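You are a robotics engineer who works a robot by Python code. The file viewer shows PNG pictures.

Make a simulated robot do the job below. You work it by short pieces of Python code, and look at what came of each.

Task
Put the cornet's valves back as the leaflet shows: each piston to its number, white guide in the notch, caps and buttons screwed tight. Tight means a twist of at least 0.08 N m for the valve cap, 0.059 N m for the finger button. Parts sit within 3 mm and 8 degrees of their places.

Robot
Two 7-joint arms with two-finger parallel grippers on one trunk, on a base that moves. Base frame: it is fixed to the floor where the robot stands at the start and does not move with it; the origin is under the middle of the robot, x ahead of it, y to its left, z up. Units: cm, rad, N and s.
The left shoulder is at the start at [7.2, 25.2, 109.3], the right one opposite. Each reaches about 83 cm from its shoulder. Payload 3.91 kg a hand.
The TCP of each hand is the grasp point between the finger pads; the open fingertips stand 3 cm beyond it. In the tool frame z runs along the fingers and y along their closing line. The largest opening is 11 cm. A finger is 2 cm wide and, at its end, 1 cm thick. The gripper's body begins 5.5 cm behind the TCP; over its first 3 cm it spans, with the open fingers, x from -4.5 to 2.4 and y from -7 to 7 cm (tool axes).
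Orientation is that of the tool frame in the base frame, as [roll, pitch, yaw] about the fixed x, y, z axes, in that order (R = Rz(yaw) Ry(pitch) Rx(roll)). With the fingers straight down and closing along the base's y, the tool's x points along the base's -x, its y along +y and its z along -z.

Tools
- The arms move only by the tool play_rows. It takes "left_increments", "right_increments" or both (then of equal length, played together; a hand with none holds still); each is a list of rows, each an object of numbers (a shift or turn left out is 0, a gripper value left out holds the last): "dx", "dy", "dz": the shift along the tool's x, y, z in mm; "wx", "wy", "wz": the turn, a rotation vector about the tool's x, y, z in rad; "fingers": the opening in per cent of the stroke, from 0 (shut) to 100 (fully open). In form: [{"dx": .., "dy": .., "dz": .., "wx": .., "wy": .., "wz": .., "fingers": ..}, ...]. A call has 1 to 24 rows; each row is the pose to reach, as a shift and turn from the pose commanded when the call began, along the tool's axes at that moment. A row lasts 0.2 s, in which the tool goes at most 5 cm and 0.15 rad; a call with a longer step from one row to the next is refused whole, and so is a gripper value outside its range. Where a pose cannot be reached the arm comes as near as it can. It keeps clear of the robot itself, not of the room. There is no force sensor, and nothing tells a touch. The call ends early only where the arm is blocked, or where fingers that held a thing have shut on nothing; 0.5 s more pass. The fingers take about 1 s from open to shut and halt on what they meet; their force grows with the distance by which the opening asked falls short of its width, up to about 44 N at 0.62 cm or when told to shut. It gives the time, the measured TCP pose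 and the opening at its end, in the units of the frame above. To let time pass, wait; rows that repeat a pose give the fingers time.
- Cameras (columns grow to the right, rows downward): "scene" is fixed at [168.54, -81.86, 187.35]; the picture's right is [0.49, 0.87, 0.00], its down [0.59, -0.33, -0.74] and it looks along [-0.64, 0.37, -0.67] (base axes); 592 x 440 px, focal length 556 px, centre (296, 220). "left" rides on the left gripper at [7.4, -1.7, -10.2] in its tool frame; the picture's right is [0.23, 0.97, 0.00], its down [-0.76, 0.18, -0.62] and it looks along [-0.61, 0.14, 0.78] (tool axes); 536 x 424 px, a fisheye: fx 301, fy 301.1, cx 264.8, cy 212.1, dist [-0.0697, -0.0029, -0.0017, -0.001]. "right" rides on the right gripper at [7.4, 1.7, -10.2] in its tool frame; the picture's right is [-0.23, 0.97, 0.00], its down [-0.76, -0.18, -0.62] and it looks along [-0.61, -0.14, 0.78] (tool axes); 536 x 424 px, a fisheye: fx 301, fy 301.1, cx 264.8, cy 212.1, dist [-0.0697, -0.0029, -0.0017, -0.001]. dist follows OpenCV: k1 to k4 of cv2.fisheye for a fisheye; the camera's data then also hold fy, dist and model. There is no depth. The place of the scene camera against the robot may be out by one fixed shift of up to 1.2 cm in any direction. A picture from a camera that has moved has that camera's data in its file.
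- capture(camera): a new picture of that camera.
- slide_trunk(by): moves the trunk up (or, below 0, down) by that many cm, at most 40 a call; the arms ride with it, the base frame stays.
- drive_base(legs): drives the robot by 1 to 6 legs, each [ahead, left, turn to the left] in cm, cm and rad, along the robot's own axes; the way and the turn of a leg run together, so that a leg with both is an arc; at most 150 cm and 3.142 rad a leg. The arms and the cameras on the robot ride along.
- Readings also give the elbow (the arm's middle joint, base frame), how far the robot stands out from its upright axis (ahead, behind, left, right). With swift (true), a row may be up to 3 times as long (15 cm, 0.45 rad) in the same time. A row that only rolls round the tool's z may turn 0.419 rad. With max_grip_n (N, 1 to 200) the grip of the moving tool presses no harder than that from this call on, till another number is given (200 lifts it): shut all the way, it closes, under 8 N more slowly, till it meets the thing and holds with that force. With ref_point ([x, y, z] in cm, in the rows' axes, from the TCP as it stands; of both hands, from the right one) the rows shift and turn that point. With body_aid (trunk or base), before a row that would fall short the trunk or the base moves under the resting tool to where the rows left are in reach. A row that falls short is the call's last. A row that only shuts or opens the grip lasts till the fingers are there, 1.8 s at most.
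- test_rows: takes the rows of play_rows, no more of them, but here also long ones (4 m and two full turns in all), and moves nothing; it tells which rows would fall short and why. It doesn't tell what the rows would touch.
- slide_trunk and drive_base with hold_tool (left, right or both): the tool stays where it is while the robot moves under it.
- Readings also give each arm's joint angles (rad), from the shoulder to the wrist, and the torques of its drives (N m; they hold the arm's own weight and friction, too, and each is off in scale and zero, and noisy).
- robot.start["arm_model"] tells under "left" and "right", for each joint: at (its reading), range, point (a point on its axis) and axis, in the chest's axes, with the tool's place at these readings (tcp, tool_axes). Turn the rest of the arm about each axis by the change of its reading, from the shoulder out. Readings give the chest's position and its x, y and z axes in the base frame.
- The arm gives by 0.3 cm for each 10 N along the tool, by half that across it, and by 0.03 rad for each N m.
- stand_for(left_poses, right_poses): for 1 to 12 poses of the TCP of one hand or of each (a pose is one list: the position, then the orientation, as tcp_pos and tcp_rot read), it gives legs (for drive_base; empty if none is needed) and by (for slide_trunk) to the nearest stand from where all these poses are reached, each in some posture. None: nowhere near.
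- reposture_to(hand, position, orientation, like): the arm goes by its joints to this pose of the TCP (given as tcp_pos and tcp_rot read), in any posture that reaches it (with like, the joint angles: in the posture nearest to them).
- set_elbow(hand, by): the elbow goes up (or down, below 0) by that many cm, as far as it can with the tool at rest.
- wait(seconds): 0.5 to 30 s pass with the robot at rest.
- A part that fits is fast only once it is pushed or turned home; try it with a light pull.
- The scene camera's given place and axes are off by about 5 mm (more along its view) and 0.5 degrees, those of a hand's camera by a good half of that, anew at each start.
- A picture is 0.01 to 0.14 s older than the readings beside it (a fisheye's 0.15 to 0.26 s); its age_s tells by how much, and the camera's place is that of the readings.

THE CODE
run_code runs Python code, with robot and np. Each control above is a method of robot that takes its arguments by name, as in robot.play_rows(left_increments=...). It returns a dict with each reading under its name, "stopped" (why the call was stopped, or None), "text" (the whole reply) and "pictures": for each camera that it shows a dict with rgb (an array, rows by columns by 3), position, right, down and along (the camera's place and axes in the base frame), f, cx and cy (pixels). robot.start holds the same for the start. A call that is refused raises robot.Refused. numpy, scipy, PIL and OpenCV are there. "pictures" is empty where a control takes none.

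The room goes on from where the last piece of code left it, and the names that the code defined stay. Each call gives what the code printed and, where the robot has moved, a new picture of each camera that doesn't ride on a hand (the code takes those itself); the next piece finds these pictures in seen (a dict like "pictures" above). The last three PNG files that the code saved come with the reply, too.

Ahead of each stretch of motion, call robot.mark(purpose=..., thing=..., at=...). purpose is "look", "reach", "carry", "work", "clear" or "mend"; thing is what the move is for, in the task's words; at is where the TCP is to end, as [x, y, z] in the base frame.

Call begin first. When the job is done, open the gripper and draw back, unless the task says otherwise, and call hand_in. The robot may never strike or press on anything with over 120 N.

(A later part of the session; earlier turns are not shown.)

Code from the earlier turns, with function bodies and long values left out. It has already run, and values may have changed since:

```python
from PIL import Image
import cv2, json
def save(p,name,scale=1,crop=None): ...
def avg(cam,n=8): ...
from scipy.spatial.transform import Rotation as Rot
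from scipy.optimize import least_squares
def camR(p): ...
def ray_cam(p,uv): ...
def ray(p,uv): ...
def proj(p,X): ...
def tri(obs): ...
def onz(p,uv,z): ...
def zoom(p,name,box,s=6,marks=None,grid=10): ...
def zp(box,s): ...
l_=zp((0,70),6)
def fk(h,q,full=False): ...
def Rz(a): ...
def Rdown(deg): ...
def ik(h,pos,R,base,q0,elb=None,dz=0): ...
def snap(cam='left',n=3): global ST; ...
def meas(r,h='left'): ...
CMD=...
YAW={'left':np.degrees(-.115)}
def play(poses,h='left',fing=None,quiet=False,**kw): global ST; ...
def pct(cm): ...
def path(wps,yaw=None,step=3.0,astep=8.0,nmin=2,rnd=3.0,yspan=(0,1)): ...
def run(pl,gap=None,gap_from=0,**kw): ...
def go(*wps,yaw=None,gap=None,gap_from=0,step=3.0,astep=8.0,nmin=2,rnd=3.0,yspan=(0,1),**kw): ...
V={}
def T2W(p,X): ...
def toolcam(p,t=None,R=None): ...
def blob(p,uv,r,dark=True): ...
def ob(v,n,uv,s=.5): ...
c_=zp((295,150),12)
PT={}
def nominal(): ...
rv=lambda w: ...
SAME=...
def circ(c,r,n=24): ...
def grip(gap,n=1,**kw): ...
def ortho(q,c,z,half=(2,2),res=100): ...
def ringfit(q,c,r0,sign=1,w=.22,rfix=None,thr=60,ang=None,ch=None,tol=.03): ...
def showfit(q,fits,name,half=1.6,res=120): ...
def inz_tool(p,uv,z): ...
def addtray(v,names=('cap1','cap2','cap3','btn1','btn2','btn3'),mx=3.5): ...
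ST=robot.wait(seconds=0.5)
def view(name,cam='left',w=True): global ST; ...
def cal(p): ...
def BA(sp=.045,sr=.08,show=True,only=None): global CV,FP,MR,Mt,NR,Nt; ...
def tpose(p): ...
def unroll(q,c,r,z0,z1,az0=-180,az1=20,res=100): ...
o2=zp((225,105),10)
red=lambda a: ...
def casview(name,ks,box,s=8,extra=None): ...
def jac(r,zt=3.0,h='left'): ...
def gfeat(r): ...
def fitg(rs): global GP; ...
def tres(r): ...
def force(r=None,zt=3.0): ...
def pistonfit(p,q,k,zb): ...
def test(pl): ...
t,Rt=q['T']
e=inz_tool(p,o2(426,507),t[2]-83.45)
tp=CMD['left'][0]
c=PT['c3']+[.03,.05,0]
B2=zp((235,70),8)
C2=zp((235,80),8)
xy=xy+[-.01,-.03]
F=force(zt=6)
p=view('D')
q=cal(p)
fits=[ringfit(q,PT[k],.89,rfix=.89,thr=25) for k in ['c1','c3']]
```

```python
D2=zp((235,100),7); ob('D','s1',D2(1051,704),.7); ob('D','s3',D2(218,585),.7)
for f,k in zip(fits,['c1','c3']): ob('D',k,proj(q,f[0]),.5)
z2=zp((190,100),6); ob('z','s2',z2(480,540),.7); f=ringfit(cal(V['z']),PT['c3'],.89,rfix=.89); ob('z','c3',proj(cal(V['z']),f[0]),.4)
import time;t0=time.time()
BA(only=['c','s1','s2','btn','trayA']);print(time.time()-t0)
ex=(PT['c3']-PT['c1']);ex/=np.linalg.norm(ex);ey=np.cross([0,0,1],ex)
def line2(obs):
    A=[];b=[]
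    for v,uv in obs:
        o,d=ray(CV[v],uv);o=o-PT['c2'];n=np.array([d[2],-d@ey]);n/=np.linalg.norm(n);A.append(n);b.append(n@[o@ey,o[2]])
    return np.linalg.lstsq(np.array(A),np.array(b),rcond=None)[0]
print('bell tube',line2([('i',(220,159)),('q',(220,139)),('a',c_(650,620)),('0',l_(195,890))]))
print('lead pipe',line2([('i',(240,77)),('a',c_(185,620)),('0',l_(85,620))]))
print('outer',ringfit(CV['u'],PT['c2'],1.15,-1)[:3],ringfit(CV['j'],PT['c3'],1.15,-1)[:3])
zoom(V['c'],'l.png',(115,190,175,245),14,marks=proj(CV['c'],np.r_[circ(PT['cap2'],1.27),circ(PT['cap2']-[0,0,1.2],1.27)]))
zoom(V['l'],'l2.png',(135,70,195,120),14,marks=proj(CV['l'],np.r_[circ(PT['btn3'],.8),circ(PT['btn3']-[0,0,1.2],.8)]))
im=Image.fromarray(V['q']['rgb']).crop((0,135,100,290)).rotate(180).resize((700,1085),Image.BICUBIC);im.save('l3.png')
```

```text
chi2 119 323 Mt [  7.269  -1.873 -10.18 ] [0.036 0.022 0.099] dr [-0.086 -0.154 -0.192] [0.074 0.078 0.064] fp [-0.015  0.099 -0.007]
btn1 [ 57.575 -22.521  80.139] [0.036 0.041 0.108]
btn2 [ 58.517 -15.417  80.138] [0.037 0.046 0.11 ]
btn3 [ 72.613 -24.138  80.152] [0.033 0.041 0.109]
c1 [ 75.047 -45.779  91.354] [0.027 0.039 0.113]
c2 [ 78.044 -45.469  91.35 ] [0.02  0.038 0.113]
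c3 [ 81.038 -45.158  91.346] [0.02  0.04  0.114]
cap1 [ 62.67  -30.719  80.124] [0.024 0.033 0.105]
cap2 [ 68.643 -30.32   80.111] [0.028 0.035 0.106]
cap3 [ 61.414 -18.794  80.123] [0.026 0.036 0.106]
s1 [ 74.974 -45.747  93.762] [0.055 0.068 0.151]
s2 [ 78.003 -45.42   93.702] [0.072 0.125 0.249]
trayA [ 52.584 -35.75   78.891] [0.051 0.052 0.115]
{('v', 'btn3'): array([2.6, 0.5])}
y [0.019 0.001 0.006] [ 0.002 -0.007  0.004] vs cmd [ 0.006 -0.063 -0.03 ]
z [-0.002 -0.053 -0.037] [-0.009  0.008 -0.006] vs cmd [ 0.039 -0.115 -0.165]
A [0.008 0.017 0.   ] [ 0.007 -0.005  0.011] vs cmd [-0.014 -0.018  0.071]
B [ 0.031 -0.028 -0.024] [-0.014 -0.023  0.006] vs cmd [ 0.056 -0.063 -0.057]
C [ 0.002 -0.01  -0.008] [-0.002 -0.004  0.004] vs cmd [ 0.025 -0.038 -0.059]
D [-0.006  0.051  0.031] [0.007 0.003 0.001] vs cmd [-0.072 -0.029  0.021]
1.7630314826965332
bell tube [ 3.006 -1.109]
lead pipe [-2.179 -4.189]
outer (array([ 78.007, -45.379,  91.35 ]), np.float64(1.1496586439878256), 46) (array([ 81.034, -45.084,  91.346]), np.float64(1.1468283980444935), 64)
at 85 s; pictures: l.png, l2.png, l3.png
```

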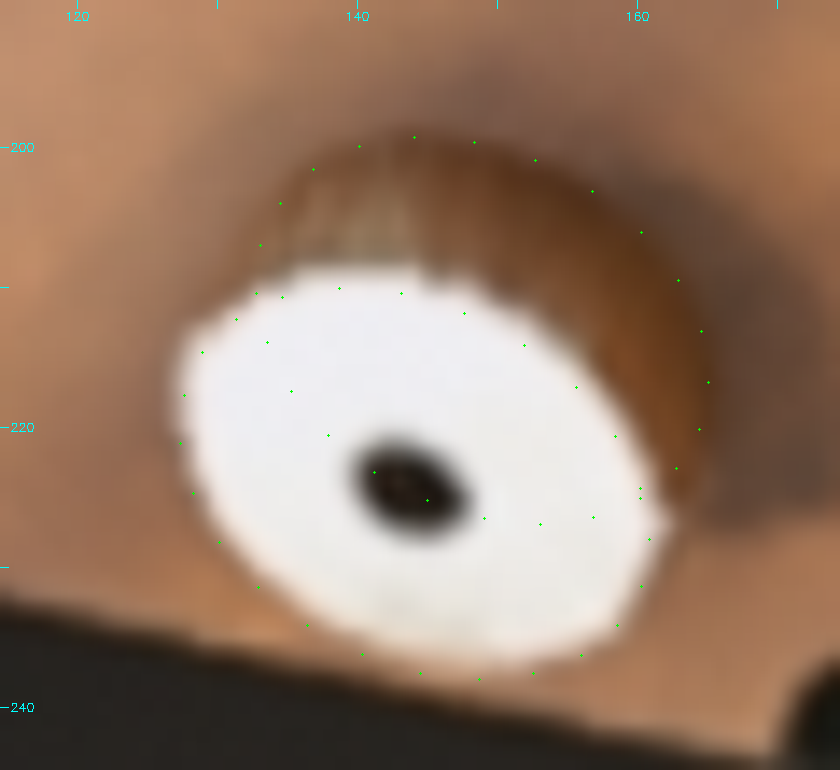

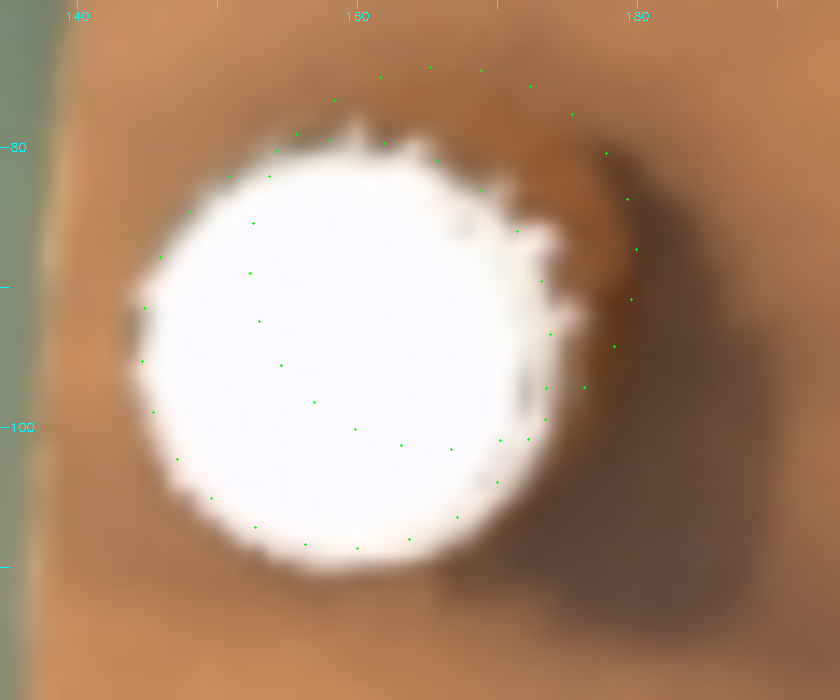

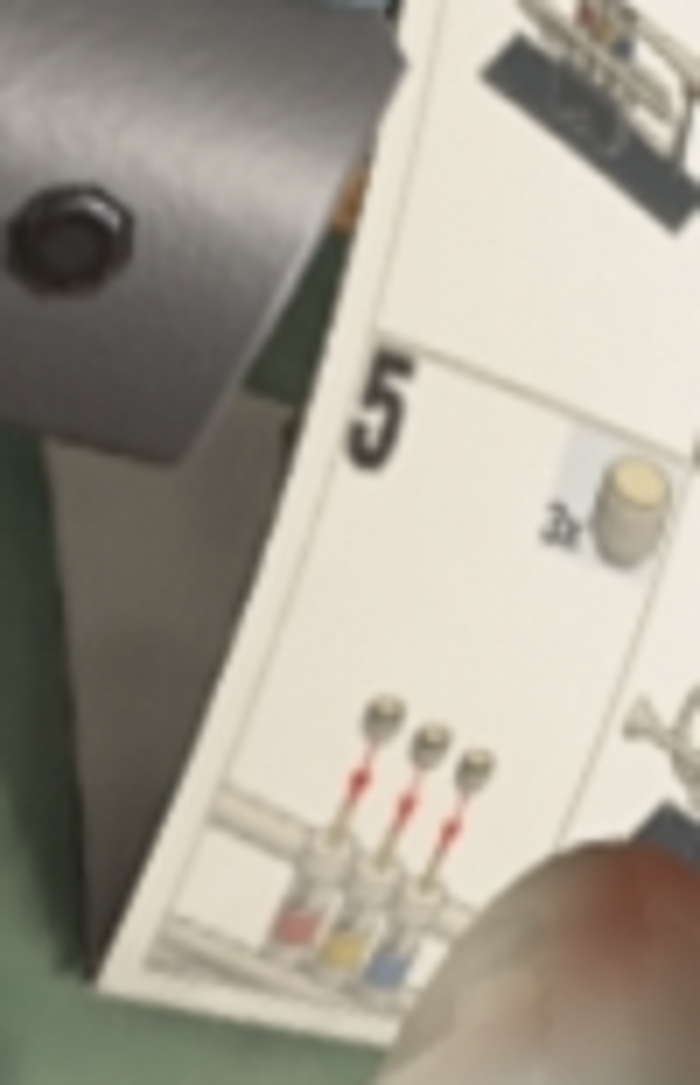

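```python
c=PT['cap2']
robot.mark(purpose='reach',thing='valve cap',at=[float(c[0]),float(c[1]),82.5])
pl=path([[*xy,101.5],[70,-32.5,98],[*c[:2],90],[*c[:2],83.4]],yaw=160,step=3.6,rnd=3.5,yspan=(.17,.85))
run(pl,gap=3.8,gap_from=4)
p=view('E'); save(p,'l.png',2); q=cal(p)
zoom(p,'l2.png',(215,105,325,215),9,marks=proj(q,np.r_[circ(c,.31,8),circ(c,1.27),circ(c-[0,0,1.22],1.27)]))
```

```text
t 88.6 pos [ 68.82 -30.38  83.15] err [ 0.177 -0.06  -0.25 ] rot [0.22 0.16 0.06] gap 3.8 
   q [2.122, 0.918, -1.817, 1.93, -1.639, 1.356, 0.785] tq [14.04, 0.15, 8.17, 0.74, -0.1, -0.27, -0.22] chest [23.66, -51.31, 110.33]
  rest [68.79, -30.39, 83.2] gap 3.8 tq [14.64, 0.05, 8.21, 0.44, 0.01, -0.14, -0.27]
at 89 s; pictures: scene, l.png, l2.png
```

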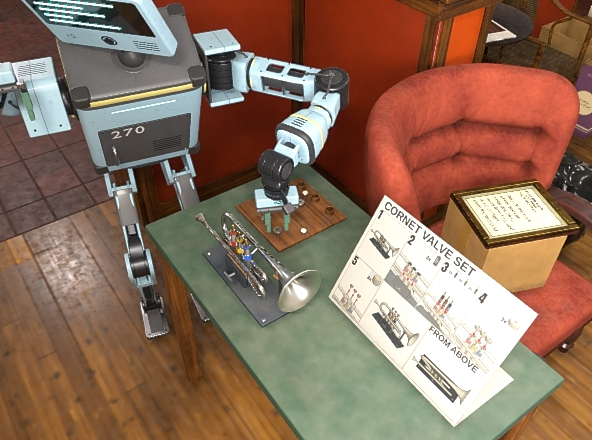

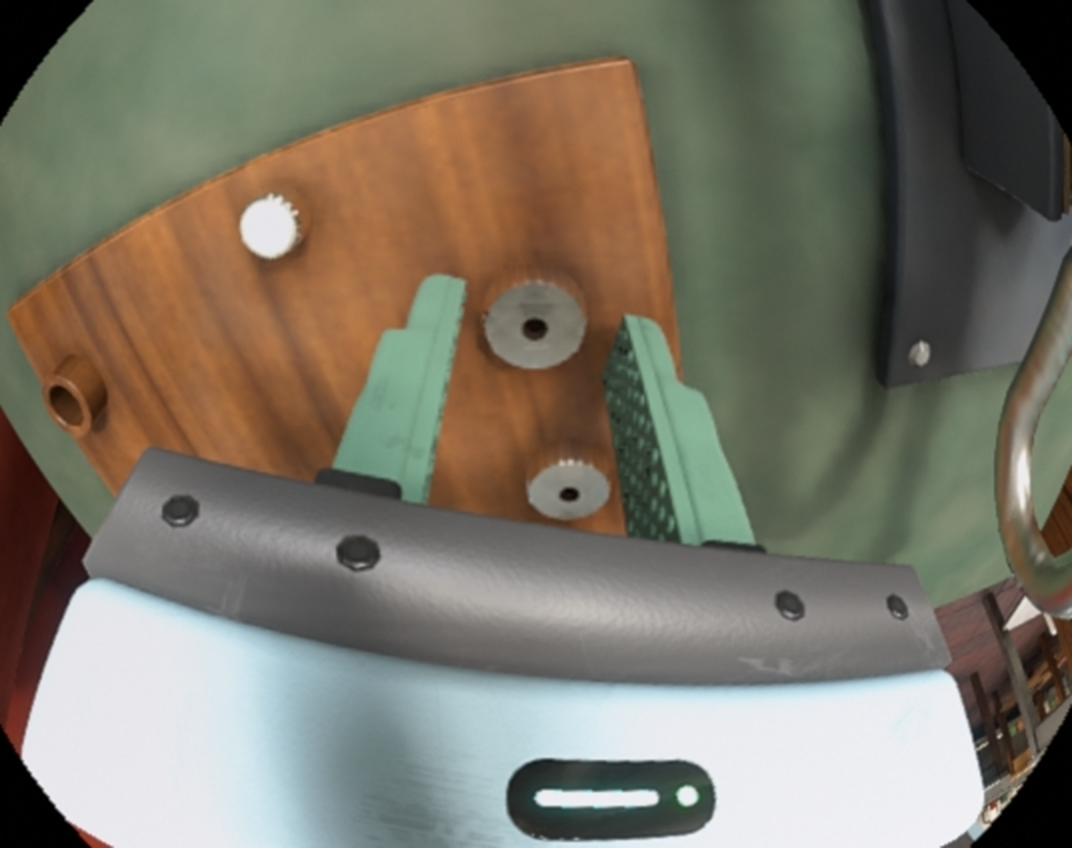

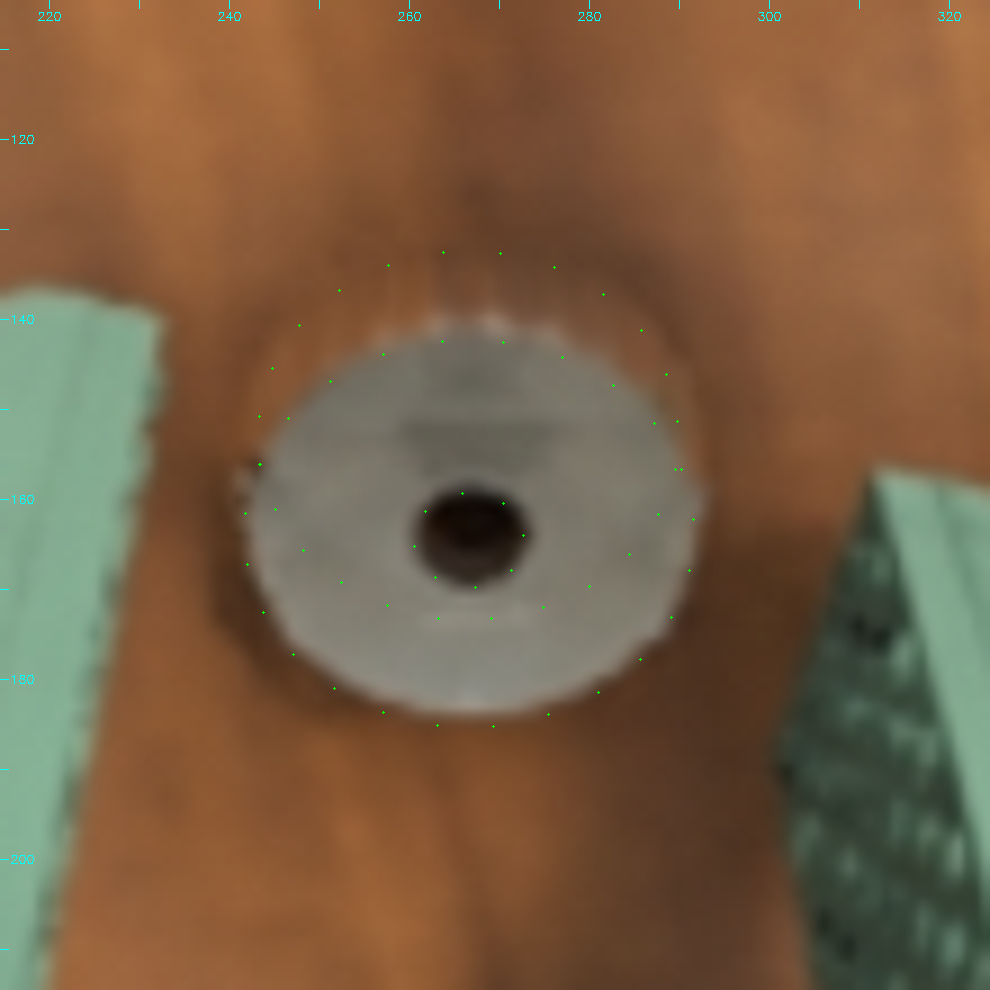

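```python
addtray('E',['cap1','cap2','btn3']); ob('E','trayB',(315.5,28.5),1.5); ob('E','screw2',(459.3,176),1)
BA(only=['c1','cap','s1'])
t,Rt=CV['E']['T']; e=Rt.T@(PT['cap2']-t); print(t,e)
tp=CMD['left'][0]+np.r_[.85*(PT['cap2']-t)[:2],0]; tp[2]=82.62
play([(tp+[0,0,.3],Rdown(160),pct(3.8)),(tp,Rdown(160),pct(3.4)),(tp,Rdown(160),0)],max_grip_n=15)
p=view('F',w=False); addtray('F',['cap1','btn3']); q=cal(p)
zoom(p,'l2.png',(215,105,325,215),9,marks=proj(toolcam(p),np.r_[circ([0,0,2.4],.31,8),circ([0,0,2.4],1.27)]))
```

```text
cap1 [0.6 0. ]; cap2 [ 0.4 -0.8]; btn3 [ 0.1 -0.6]; chi2 123 333 Mt [  7.265  -1.869 -10.181] [0.033 0.022 0.098] dr [-0.058 -0.14  -0.19 ] [0.071 0.076 0.063] fp [-0.016  0.098 -0.006]
c1 [ 75.057 -45.786  91.371] [0.026 0.037 0.112]
cap1 [ 62.678 -30.725  80.124] [0.023 0.028 0.102]
cap2 [ 68.662 -30.321  80.101] [0.025 0.028 0.102]
cap3 [ 61.421 -18.795  80.117] [0.026 0.032 0.103]
s1 [ 74.982 -45.752  93.771] [0.055 0.067 0.15 ]
{('v', 'btn3'): array([2.6, 0.5])}
z [-0.001 -0.052 -0.037] [-0.009  0.008 -0.006] vs cmd [ 0.041 -0.115 -0.165]
A [ 0.009  0.015 -0.001] [ 0.006 -0.005  0.011] vs cmd [-0.012 -0.02   0.07 ]
B [ 0.028 -0.028 -0.024] [-0.014 -0.021  0.006] vs cmd [ 0.053 -0.064 -0.056]
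C [ 0.001 -0.01  -0.007] [-0.003 -0.003  0.004] vs cmd [ 0.024 -0.039 -0.059]
D [-0.009  0.051  0.033] [0.007 0.004 0.001] vs cmd [-0.074 -0.03   0.022]
E [-0.026  0.024 -0.021] [ 0.012 -0.008 -0.018] vs cmd [ 0.049 -0.045 -0.168]
[ 68.692 -30.365  83.232] [-0.037 -0.024  3.131]
t 90.6 pos [ 68.54 -30.34  82.48] err [-0.077 -0.057 -0.14 ] rot [ 0.18  0.06 -0.05] gap 2.64 
   q [2.108, 0.918, -1.82, 1.932, -1.653, 1.344, 0.787] tq [14.09, -0.1, 8.06, 0.2, -0.02, -0.15, -0.23] chest [23.64, -51.32, 110.33]
cap1 [0.1 1.1]; btn3 [-0.1  0.8];
at 91 s; pictures: scene, l2.png
```

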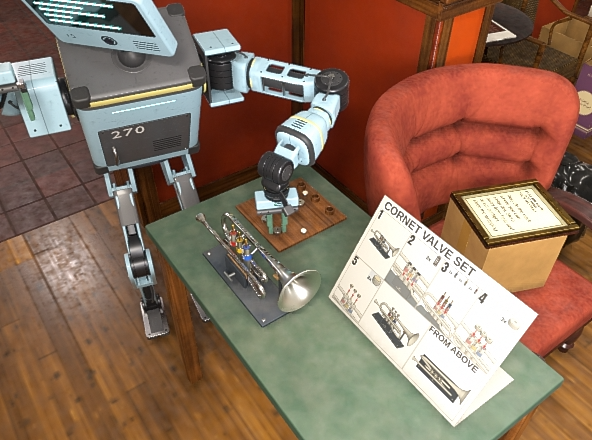

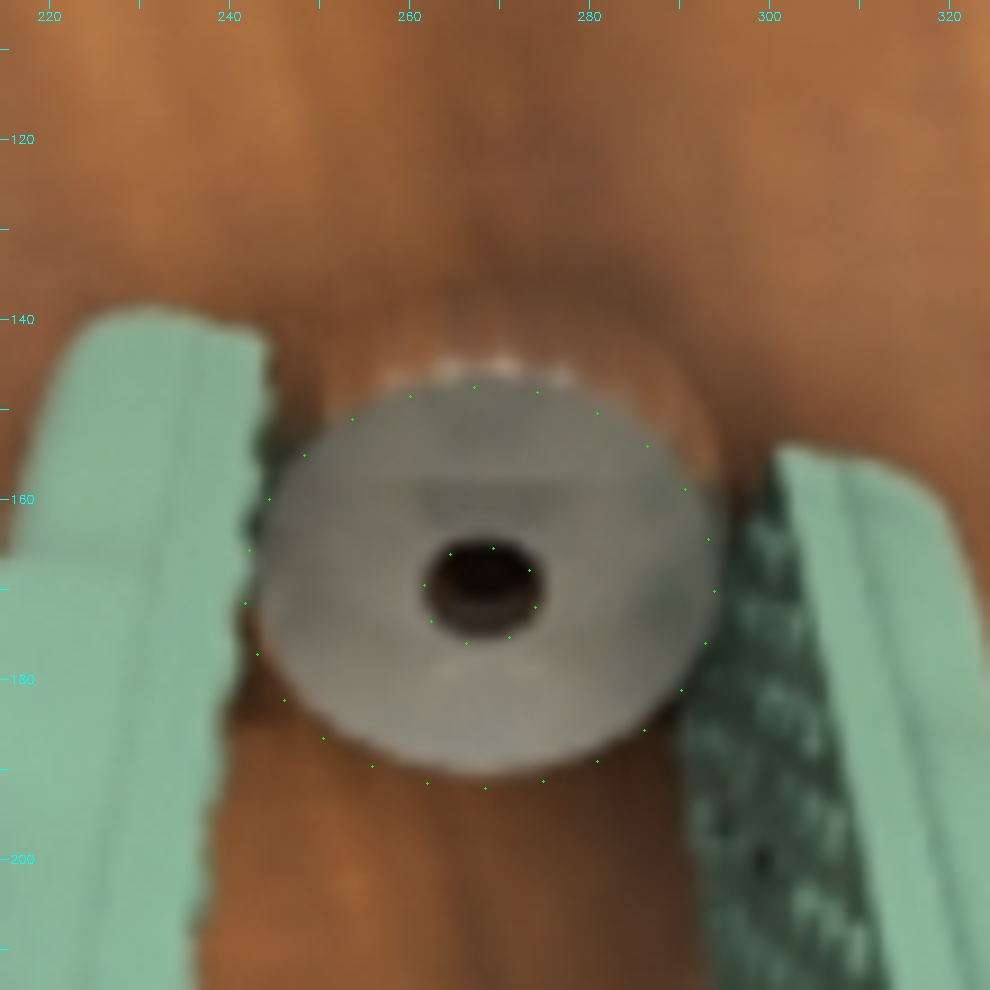

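```python
c=PT['c1']
robot.mark(purpose='carry',thing='valve cap',at=[float(c[0]),float(c[1]),94.8])
go([*tp[:2],95],[72,-39,101.5],[*c[:2],101.5],[*c[:2],100.2],yaw=220,step=3.5,rnd=4,yspan=(.1,.95))
p=view('G'); q=cal(p); save(p,'l.png',2)
ZS=93.8
def stems(): return np.array([[*PT[k][:2],ZS] for k in ['c1','c2','c3']])
zoom(p,'l2.png',(215,20,385,205),6,marks=proj(q,np.vstack([circ(PT[k],.89) for k in['c1','c2','c3']]+[circ(s,.24,8) for s in stems()])))
print(force())
```

```text
t 93.5 pos [ 74.83 -45.83 100.05] err [-0.227 -0.044 -0.15 ] rot [-0.01  0.07 -0.06] gap 2.64 
   q [2.389, 0.426, -1.709, 1.475, -1.307, 1.581, 1.843] tq [17.88, 0.58, 7.96, -1.49, -0.12, -0.08, -0.19] chest [23.58, -51.17, 110.33]
  rest [74.85, -45.8, 100.07] gap 2.64 tq [17.95, 0.55, 8.03, -1.36, -0.04, -0.17, -0.28]
[ 0.033 -0.281 -0.094  0.049]
at 94 s; pictures: scene, l.png, l2.png
```

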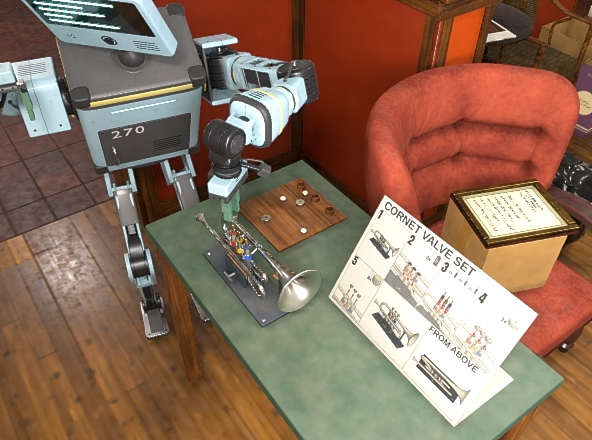

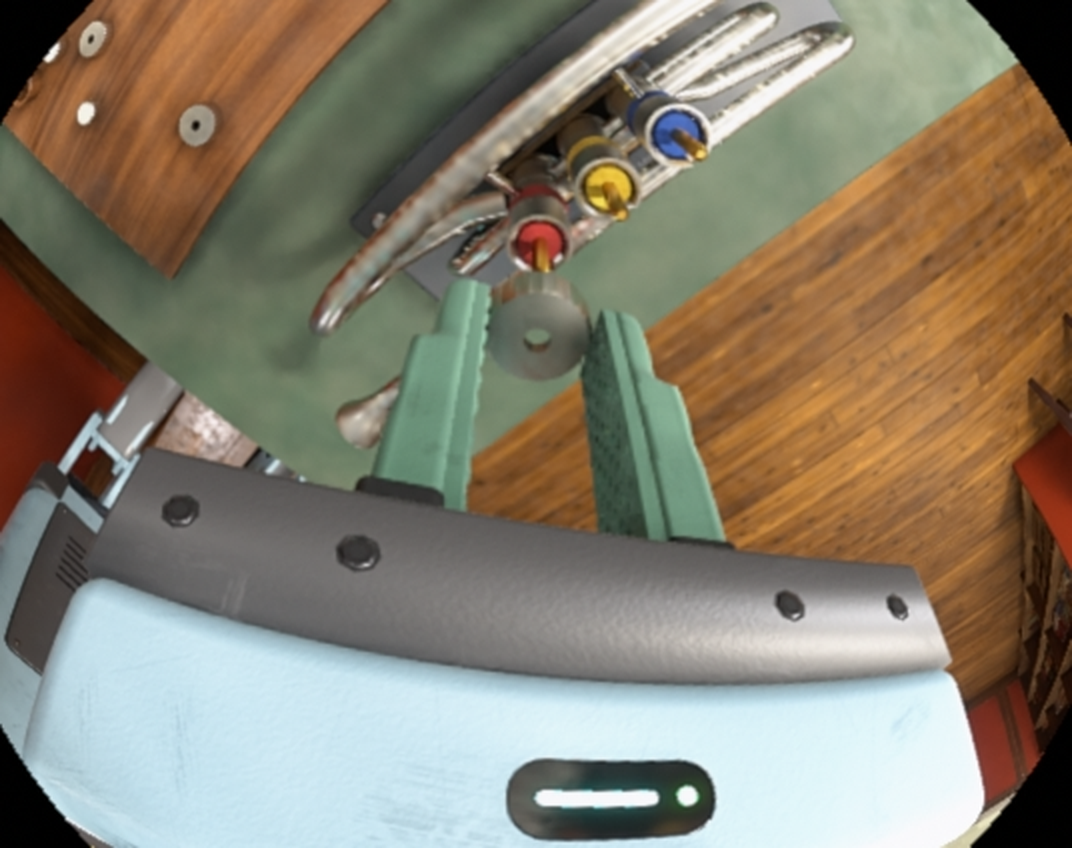

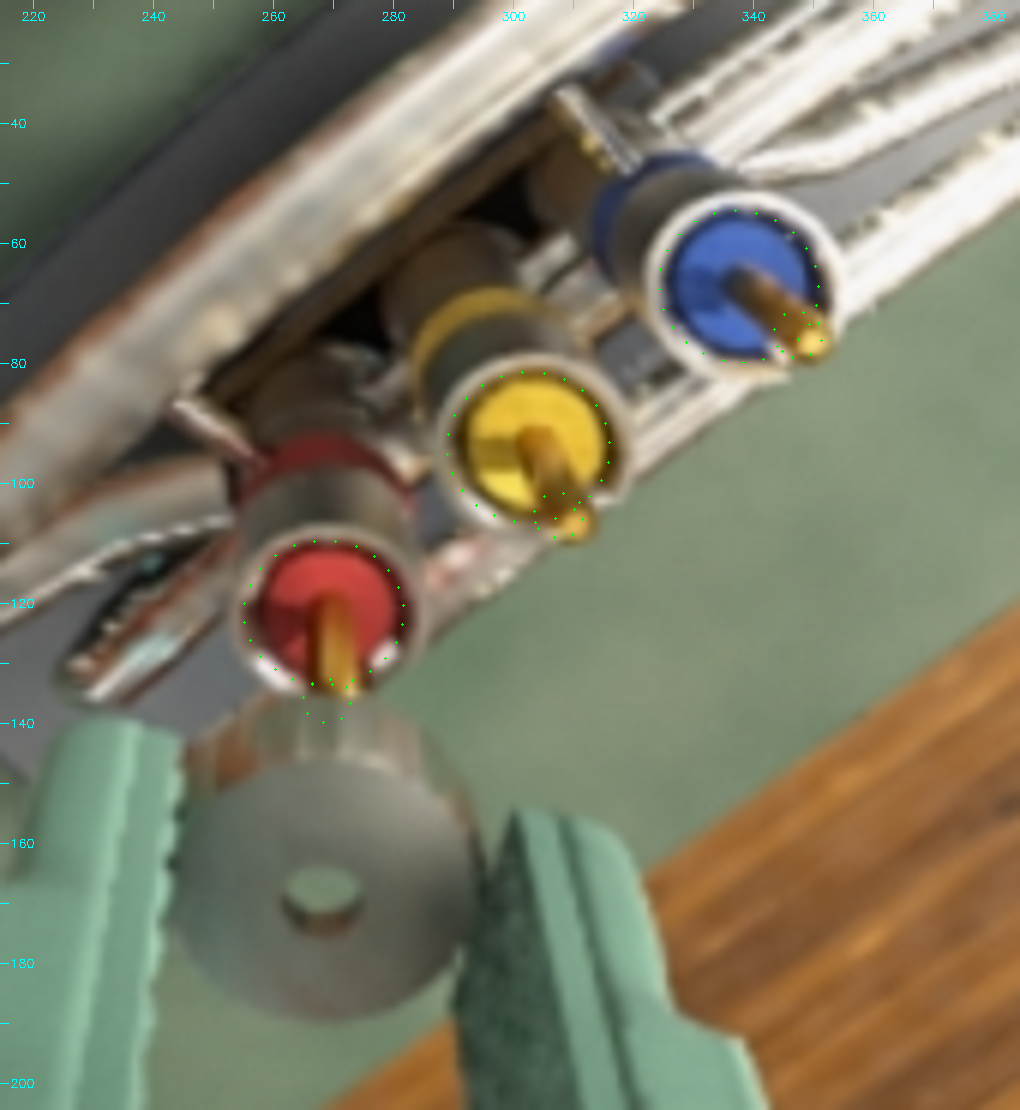

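```python
G2=zp((215,20),6)
fits=[ringfit(q,PT[k],.89,rfix=.89,thr=30) for k in ['c1','c2','c3']]
for f,k in zip(fits,['c1','c2','c3']): print(f[0]-PT[k],f[2]); ob('G',k,proj(q,f[0]),.4)
showfit(q,fits,'l3.png')
ob('G','s2',G2(573,523),.6);ob('G','s3',G2(813,341),.6);addtray('G',['cap1','cap3','btn1']);ob('G','trayA',(87,138.5),1.2)
SAME.append(['s1','s2','s3'])
BA(only=['c1','c2','c3','s1','s2','s3'])
t,Rt=CV['G']['T']; print(t,'casing',Rt.T@(PT['c1']-t),'stem',Rt.T@(PT['s1']-t),inz_tool(p,G2(338,690),t[2]-93.6),'hole',inz_tool(p,G2(321,900),2.43))
```

```text
[ 0.077 -0.049  0.   ] 48
[ 0.071 -0.012  0.   ] 61
[ 0.074 -0.01   0.   ] 59
cap1 [ 0.4 -0.1]; cap3 [0.4 0.1]; btn1 [0.3 0. ]; chi2 136 357 Mt [  7.274  -1.874 -10.192] [0.028 0.02  0.095] dr [-0.056 -0.148 -0.179] [0.058 0.069 0.058] fp [-0.015  0.1   -0.005]
c1 [ 75.068 -45.793  91.382] [0.021 0.024 0.101]
c2 [ 78.062 -45.48   91.375] [0.016 0.023 0.1  ]
c3 [ 81.052 -45.166  91.368] [0.018 0.025 0.101]
s1 [ 75.063 -45.842  93.944] [0.031 0.035 0.106]
s2 [ 78.08  -45.55   93.948] [0.027 0.032 0.105]
s3 [ 81.059 -45.213  93.956] [0.031 0.036 0.105]
{('v', 'btn3'): array([2.6, 0.6])}
B [ 0.026 -0.036 -0.024] [-0.013 -0.024  0.01 ] vs cmd [ 0.052 -0.071 -0.059]
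C [-0.007 -0.022 -0.009] [-0.006 -0.001  0.006] vs cmd [ 0.016 -0.051 -0.063]
D [-0.006  0.044  0.041] [ 0.009  0.008 -0.003] vs cmd [-0.071 -0.036  0.028]
E [-0.032  0.016 -0.015] [ 0.01  -0.005 -0.017] vs cmd [ 0.042 -0.053 -0.165]
F [ 0.026 -0.005 -0.036] [ 0.    -0.015  0.004] vs cmd [-0.016 -0.053 -0.093]
G [-0.053  0.018  0.003] [ 0.011  0.026 -0.048] vs cmd [-0.189  0.018 -0.067]
[ 74.868 -45.768 100.133] casing [0.14  0.138 8.751] stem [0.104 0.175 6.19 ] [0.159 0.183 6.533] hole [ 0.051 -0.007  2.43 ]
at 94 s; pictures: l3.png
```

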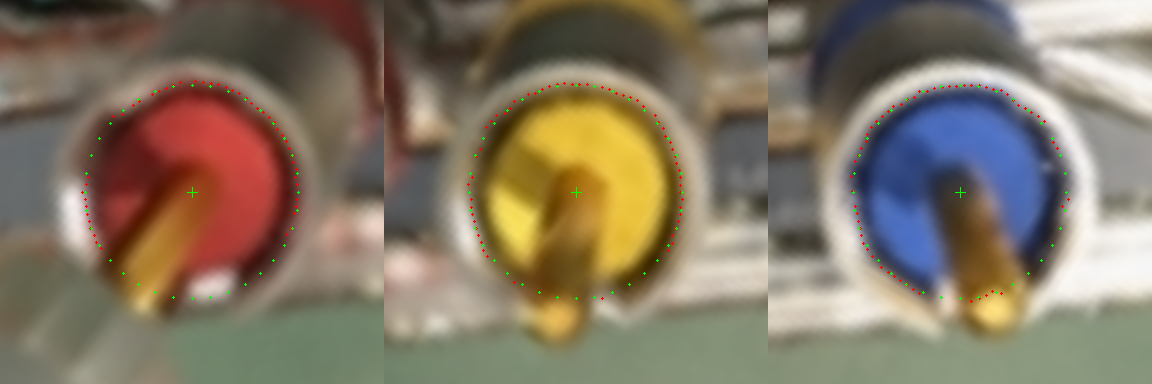

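```python
xy=CMD['left'][0][:2]+[.125,-.07]
go([*xy,99],[*xy,97.05],step=.9,rnd=.4)
def rimview(name,ks,box=(215,40,415,215),s=5):
    p=view(name); q=cal(p); ds=[]
    for k in ks:
        try:
            f=ringfit(q,PT[k],.89,rfix=.89,thr=30); print(k,f[0]-PT[k],f[2])
            if f[2]>40: ob(name,k,proj(q,f[0]),.4); ds.append(f[0]-PT[k])
        except Exception as e: print(k,'fit failed')
    d=np.mean(ds,0) if ds else np.zeros(3); t,Rt=q['T']; t=t-d
    zoom(p,'l2.png',box,s,marks=proj(q,np.vstack([circ(PT[k]+d,.89) for k in['c1','c2','c3']]+[circ(PT[k]+d,.24,8) for k in['s1','s2','s3']])))
    print('true tcp',t,'cmd',CMD['left'][0],'F',force()); return p,q,t,Rt
p,q,t,Rt=rimview('H',['c2','c3']); print(PT['s1']-(t+Rt@[.05,-.007,2.6]))
```

```text
t 95.3 pos [ 75.13 -45.87  97.02] err [-0.052 -0.014 -0.03 ] rot [-0.19 -0.09 -0.18] gap 2.64 
   q [2.342, 0.428, -1.728, 1.485, -1.347, 1.534, 1.847] tq [17.66, -0.39, 7.85, -0.92, -0.09, -0.23, -0.18] chest [23.59, -51.16, 110.34]
  rest [75.11, -45.88, 97.01] gap 2.64 tq [18.34, -0.19, 8.33, -1.25, -0.02, -0.17, -0.23]
c2 [0.034 0.061 0.   ] 63
c3 [0.026 0.075 0.   ] 56
true tcp [ 75.122 -45.963  97.04 ] cmd [ 75.182 -45.856  97.05 ] F [ 0.121 -0.171 -0.637  0.003]
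[-0.096  0.091 -0.497]
at 96 s; pictures: scene, l2.png
```

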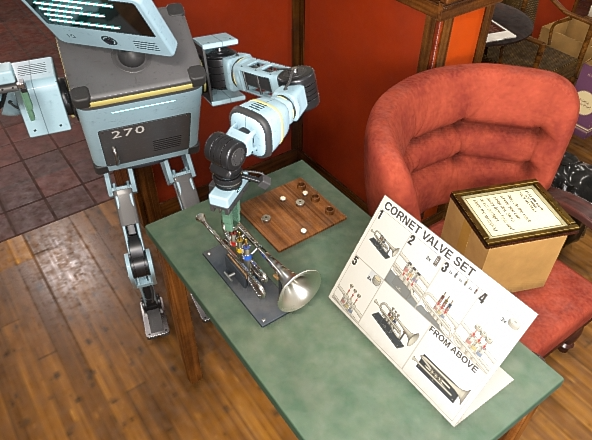

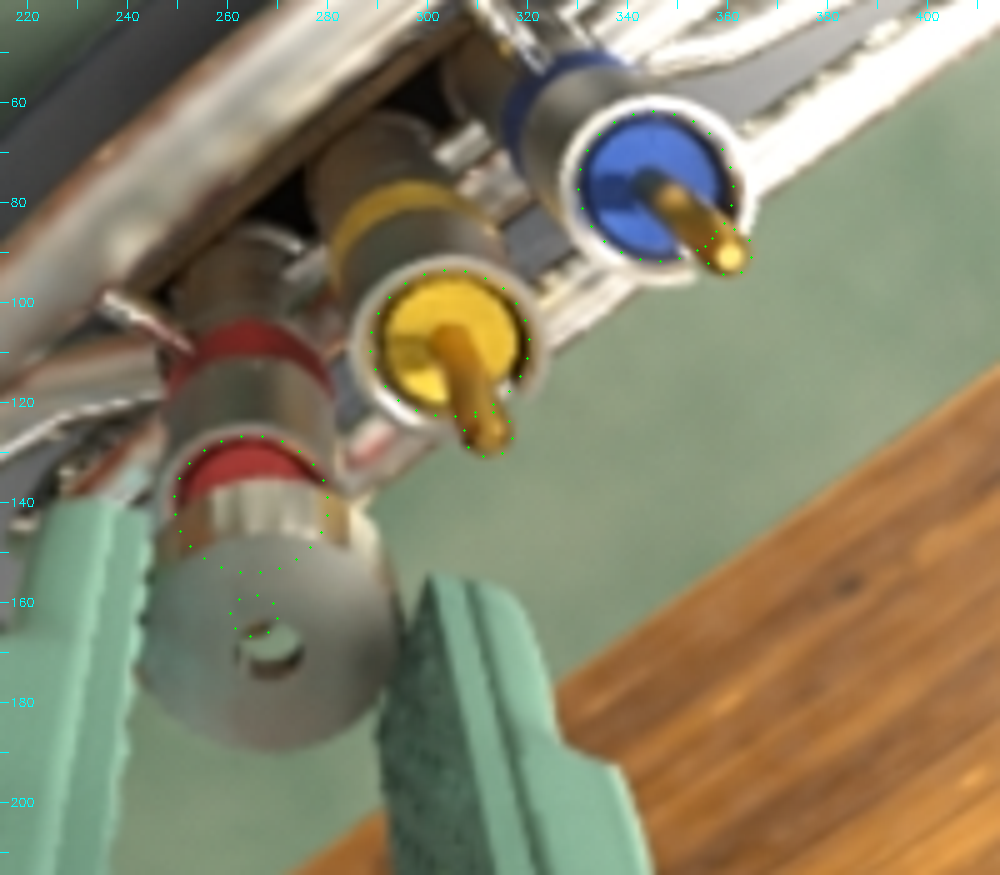

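```python
xy=xy+[-.08,.08]
go([*xy,96.9],[*xy,96.35],step=.3,rnd=.1)
p,q,t,Rt=rimview('I',['c2','c3']); print(PT['s1']-(t+Rt@[.05,-.007,2.6]),PT['c1']-(t+Rt@[.05,-.007,3.65]))
```

```text
t 96.8 pos [ 75.06 -45.66  96.32] err [-0.042  0.116 -0.03 ] rot [-0.11 -0.01 -0.18] gap 2.64 
   q [2.332, 0.433, -1.731, 1.494, -1.356, 1.524, 1.85] tq [18.05, -0.22, 8.03, -1.47, -0.07, -0.19, -0.25] chest [23.6, -51.16, 110.34]
  rest [75.07, -45.67, 96.32] gap 2.64 tq [18.3, -0.57, 8.2, -1.36, -0.02, -0.15, -0.2]
c2 [0.031 0.078 0.   ] 58
c3 [0.02  0.095 0.   ] 60
true tcp [ 75.083 -45.836  96.32 ] cmd [ 75.102 -45.776  96.35 ] F [ 0.129 -0.245 -0.436 -0.029]
[-0.057 -0.037  0.224] [-0.053  0.014 -1.287]
at 97 s; pictures: scene, l2.png
```

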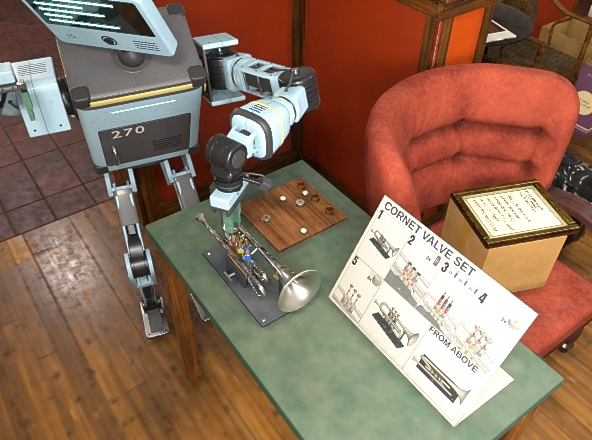

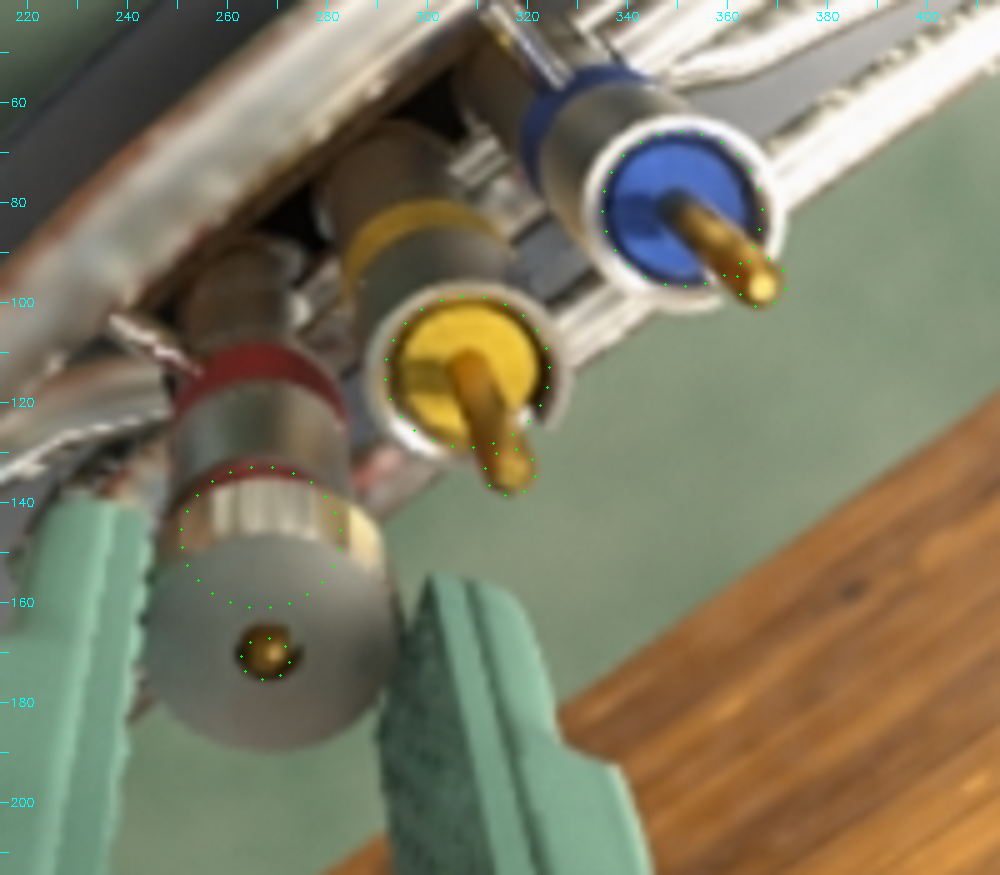

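```python
xy=xy+[-.045,0]
def seat(xy,zs,lim=2.5):
    for z in zs:
        go([*xy,z],step=.5,nmin=1,quiet=True); F=force(); print(z,ST['left_tcp_pos'],F)
        if F[2]>lim: break
    return z
z=seat(xy,[95.0,94.8,94.6,94.45,94.3,94.15])
p,q,t,Rt=rimview('J',['c2','c3']); print(PT['c1']-(t+Rt@[.05,-.007,3.65]))
```

```text
95.0 [75.04, -45.84, 94.94] [ 0.031  0.071  0.746 -0.015]
94.8 [74.99, -45.9, 94.95] [-0.498  0.227  2.984 -0.008]
  rest [74.95, -45.83, 94.84] gap 2.63 tq [18.21, 0.06, 8.8, -1.31, -0.08, -0.44, -0.25]
c2 [-0.011  0.113  0.   ] 62
c3 [-0.01   0.133  0.   ] 55
true tcp [ 74.994 -45.898  94.826] cmd [ 75.057 -45.776  94.8  ] F [-0.642  0.83  -0.597  0.016]
[0.037 0.07  0.207]
at 99 s; pictures: scene, l2.png
```

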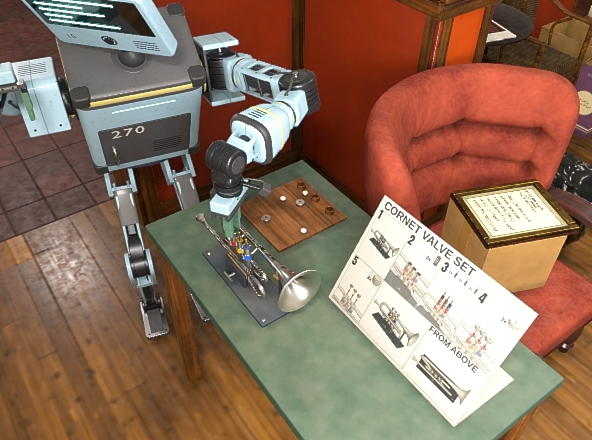

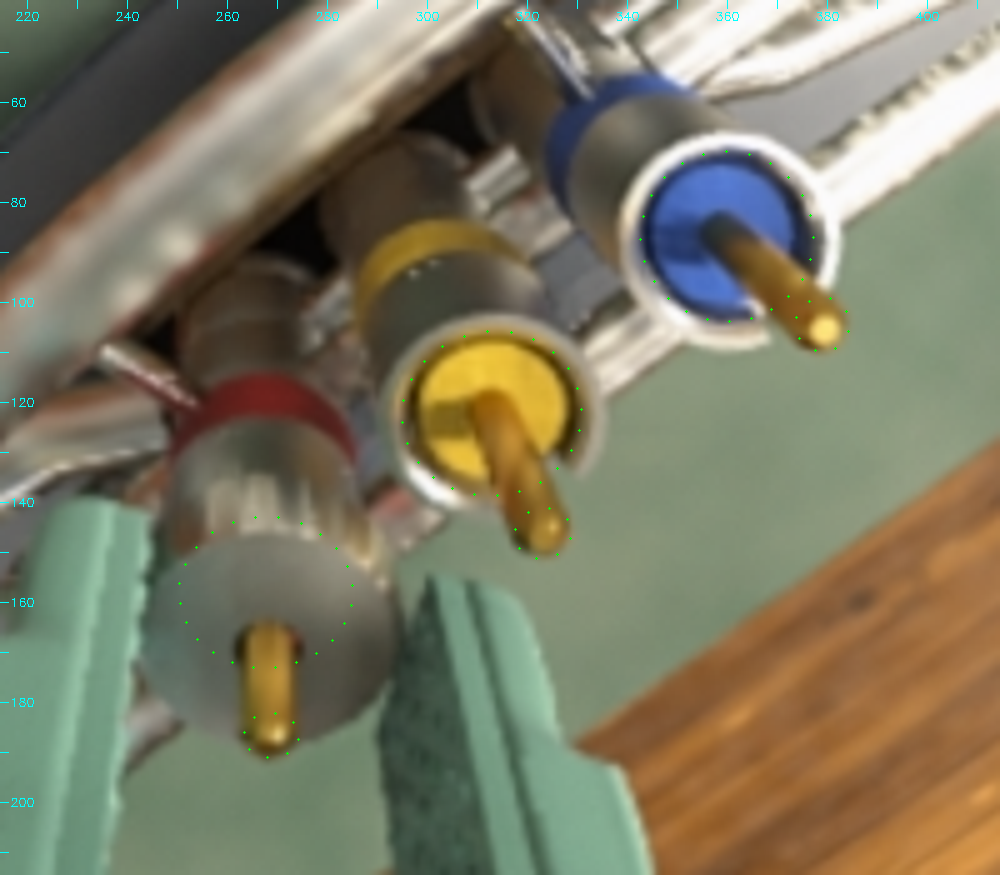

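```python
xy=xy+[0,.035]
z=seat(xy,[94.6,94.45,94.3,94.15],lim=3)
p,q,t,Rt=rimview('K',['c2','c3']); print(PT['c1']-(t+Rt@[.05,-.007,3.65]))
```

```text
94.6 [74.92, -45.93, 94.63] [-0.288  0.495  1.305  0.047]
94.45 [74.92, -45.93, 94.63] [-0.736  0.858  4.957 -0.004]
  rest [74.92, -45.93, 94.63] gap 2.6 tq [16.25, -0.23, 6.95, -0.77, 0.05, -0.28, -0.25]
c2 [-0.002  0.106  0.   ] 55
c3 [-0.017  0.11   0.   ] 64
true tcp [ 74.958 -45.892  94.603] cmd [ 75.057 -45.741  94.45 ] F [0.188 0.351 3.891 0.017]
[0.066 0.065 0.43 ]
at 101 s; pictures: scene, l2.png
```

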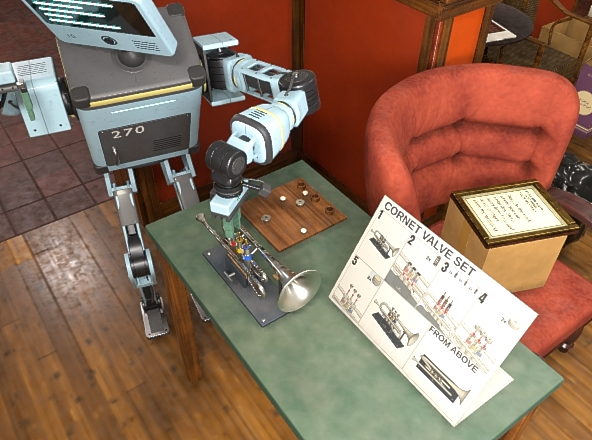

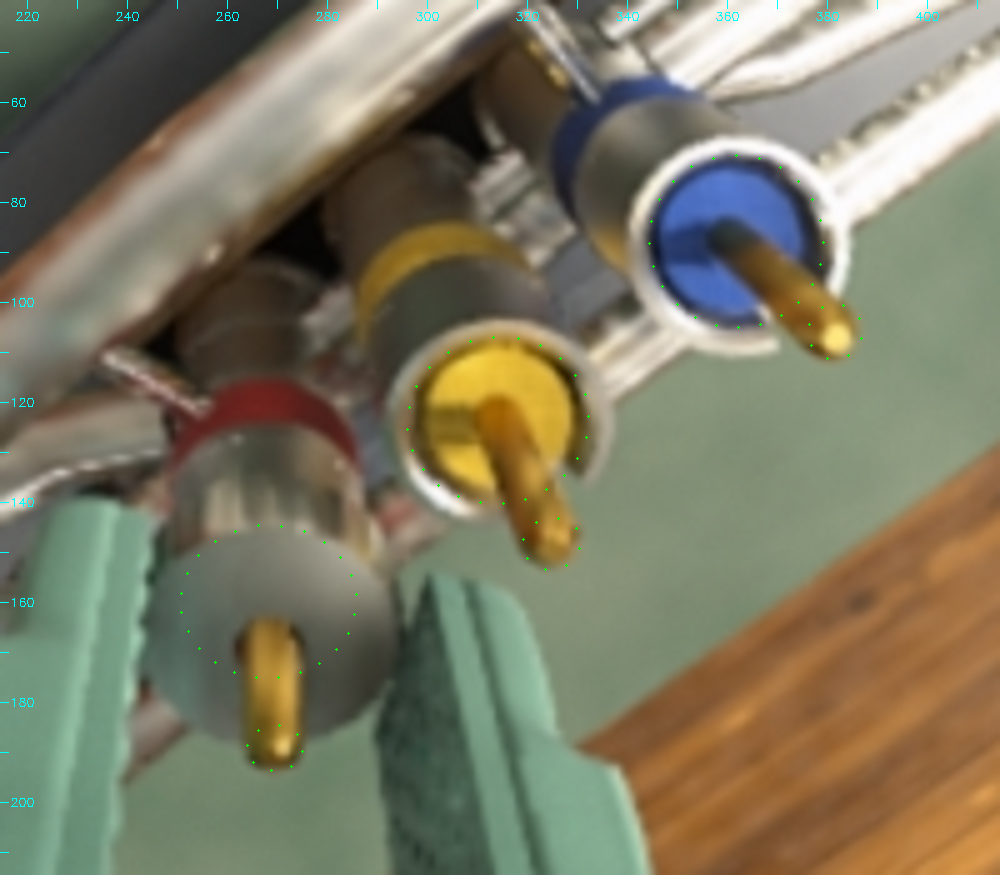

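```python
def capfit(p,z=2.43,name=None):
    tc=toolcam(p); g=lambda a:a.mean(2)
    best=[]
    th=np.radians(np.r_[-60:60:4,125:235:4]); rs=np.arange(1.05,1.5,.01); pts=[]
    for t_ in th:
        X=np.c_[.07+rs*np.cos(t_),rs*np.sin(t_),0*rs+z]; uv=proj(tc,X).astype(np.float32)
        s=cv2.remap(p['rgb'].astype(np.float32),uv[None,:,0],uv[None,:,1],cv2.INTER_CUBIC)[0]; dd=np.linalg.norm(s[8:]-s[:-8],axis=1); k=dd.argmax()
        if dd[k]>15: pts.append(X[k+4,:2])
    pts=np.array(pts); s=least_squares(lambda x:np.linalg.norm(pts-x[:2],axis=1)-x[2],[.07,0,1.27],loss='cauchy',f_scale=.02); return s.x
for k in 'FGHIJK': print(k,capfit(V[k]))
```

```text
F [0.098 0.004 1.279]
G [0.108 0.028 1.257]
H [0.105 0.032 1.255]
I [0.097 0.014 1.256]
J [ 0.123 -0.027  1.226]
K [ 0.165 -0.004  1.249]
at 101 s; pictures: none, as the robot has not moved
```

```python
def turn(A,e,yaw,z,astep=17,quiet=True,**kw):
    y0=YAW['left']; p0=CMD['left'][0]; n=max(1,int(np.ceil(abs(yaw-y0)/astep))); pl=[]
    A0=p0[:2]+(Rdown(y0)@[*e,0])[:2]
    for k in range(1,n+1):
        u=k/n; y=y0+(yaw-y0)*u; pl.append((np.r_[A0+(np.array(A)-A0)*u-(Rdown(y)@[*e,0])[:2],p0[2]+(z-p0[2])*u],y))
    r=run(pl,quiet=quiet,**kw); pm,Rm=meas(r)
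    print('yaw',yaw,'pos',pm,'lag',np.degrees(Rot.from_matrix(Rm@CMD['left'][1].T).as_rotvec()).round(2),'gap',r['left_finger_gap'],'F',force()); return r
e=[.13,0]; A=CMD['left'][0][:2]+(Rdown(220)@[*e,0])[:2]; print(A)
robot.mark(purpose='work',thing='valve cap',at=[75.1,-45.8,94.5])
turn(A,e,152,94.45)
p=view('L'); print(force(),capfit(p)); q=cal(p)
zoom(p,'l2.png',(130,50,330,225),5,marks=proj(q,np.vstack([circ(PT[k],.89) for k in['c1','c2','c3']]+[circ(PT[k],.24,8) for k in['s1','s2','s3']])))
```

```text
[ 75.157 -45.658]
yaw 152 pos [ 75.01 -45.7   94.66] lag [-0.18 -0.03  0.15] gap 2.6 F [-0.787 -0.795  4.45   0.05 ]
  rest [75.01, -45.69, 94.66] gap 2.6 tq [16.22, 0.4, 6.82, -0.83, -0.22, -0.14, -0.24]
[-0.682 -0.673  4.056  0.008] [0.121 0.001 1.255]
at 103 s; pictures: scene, l2.png
```

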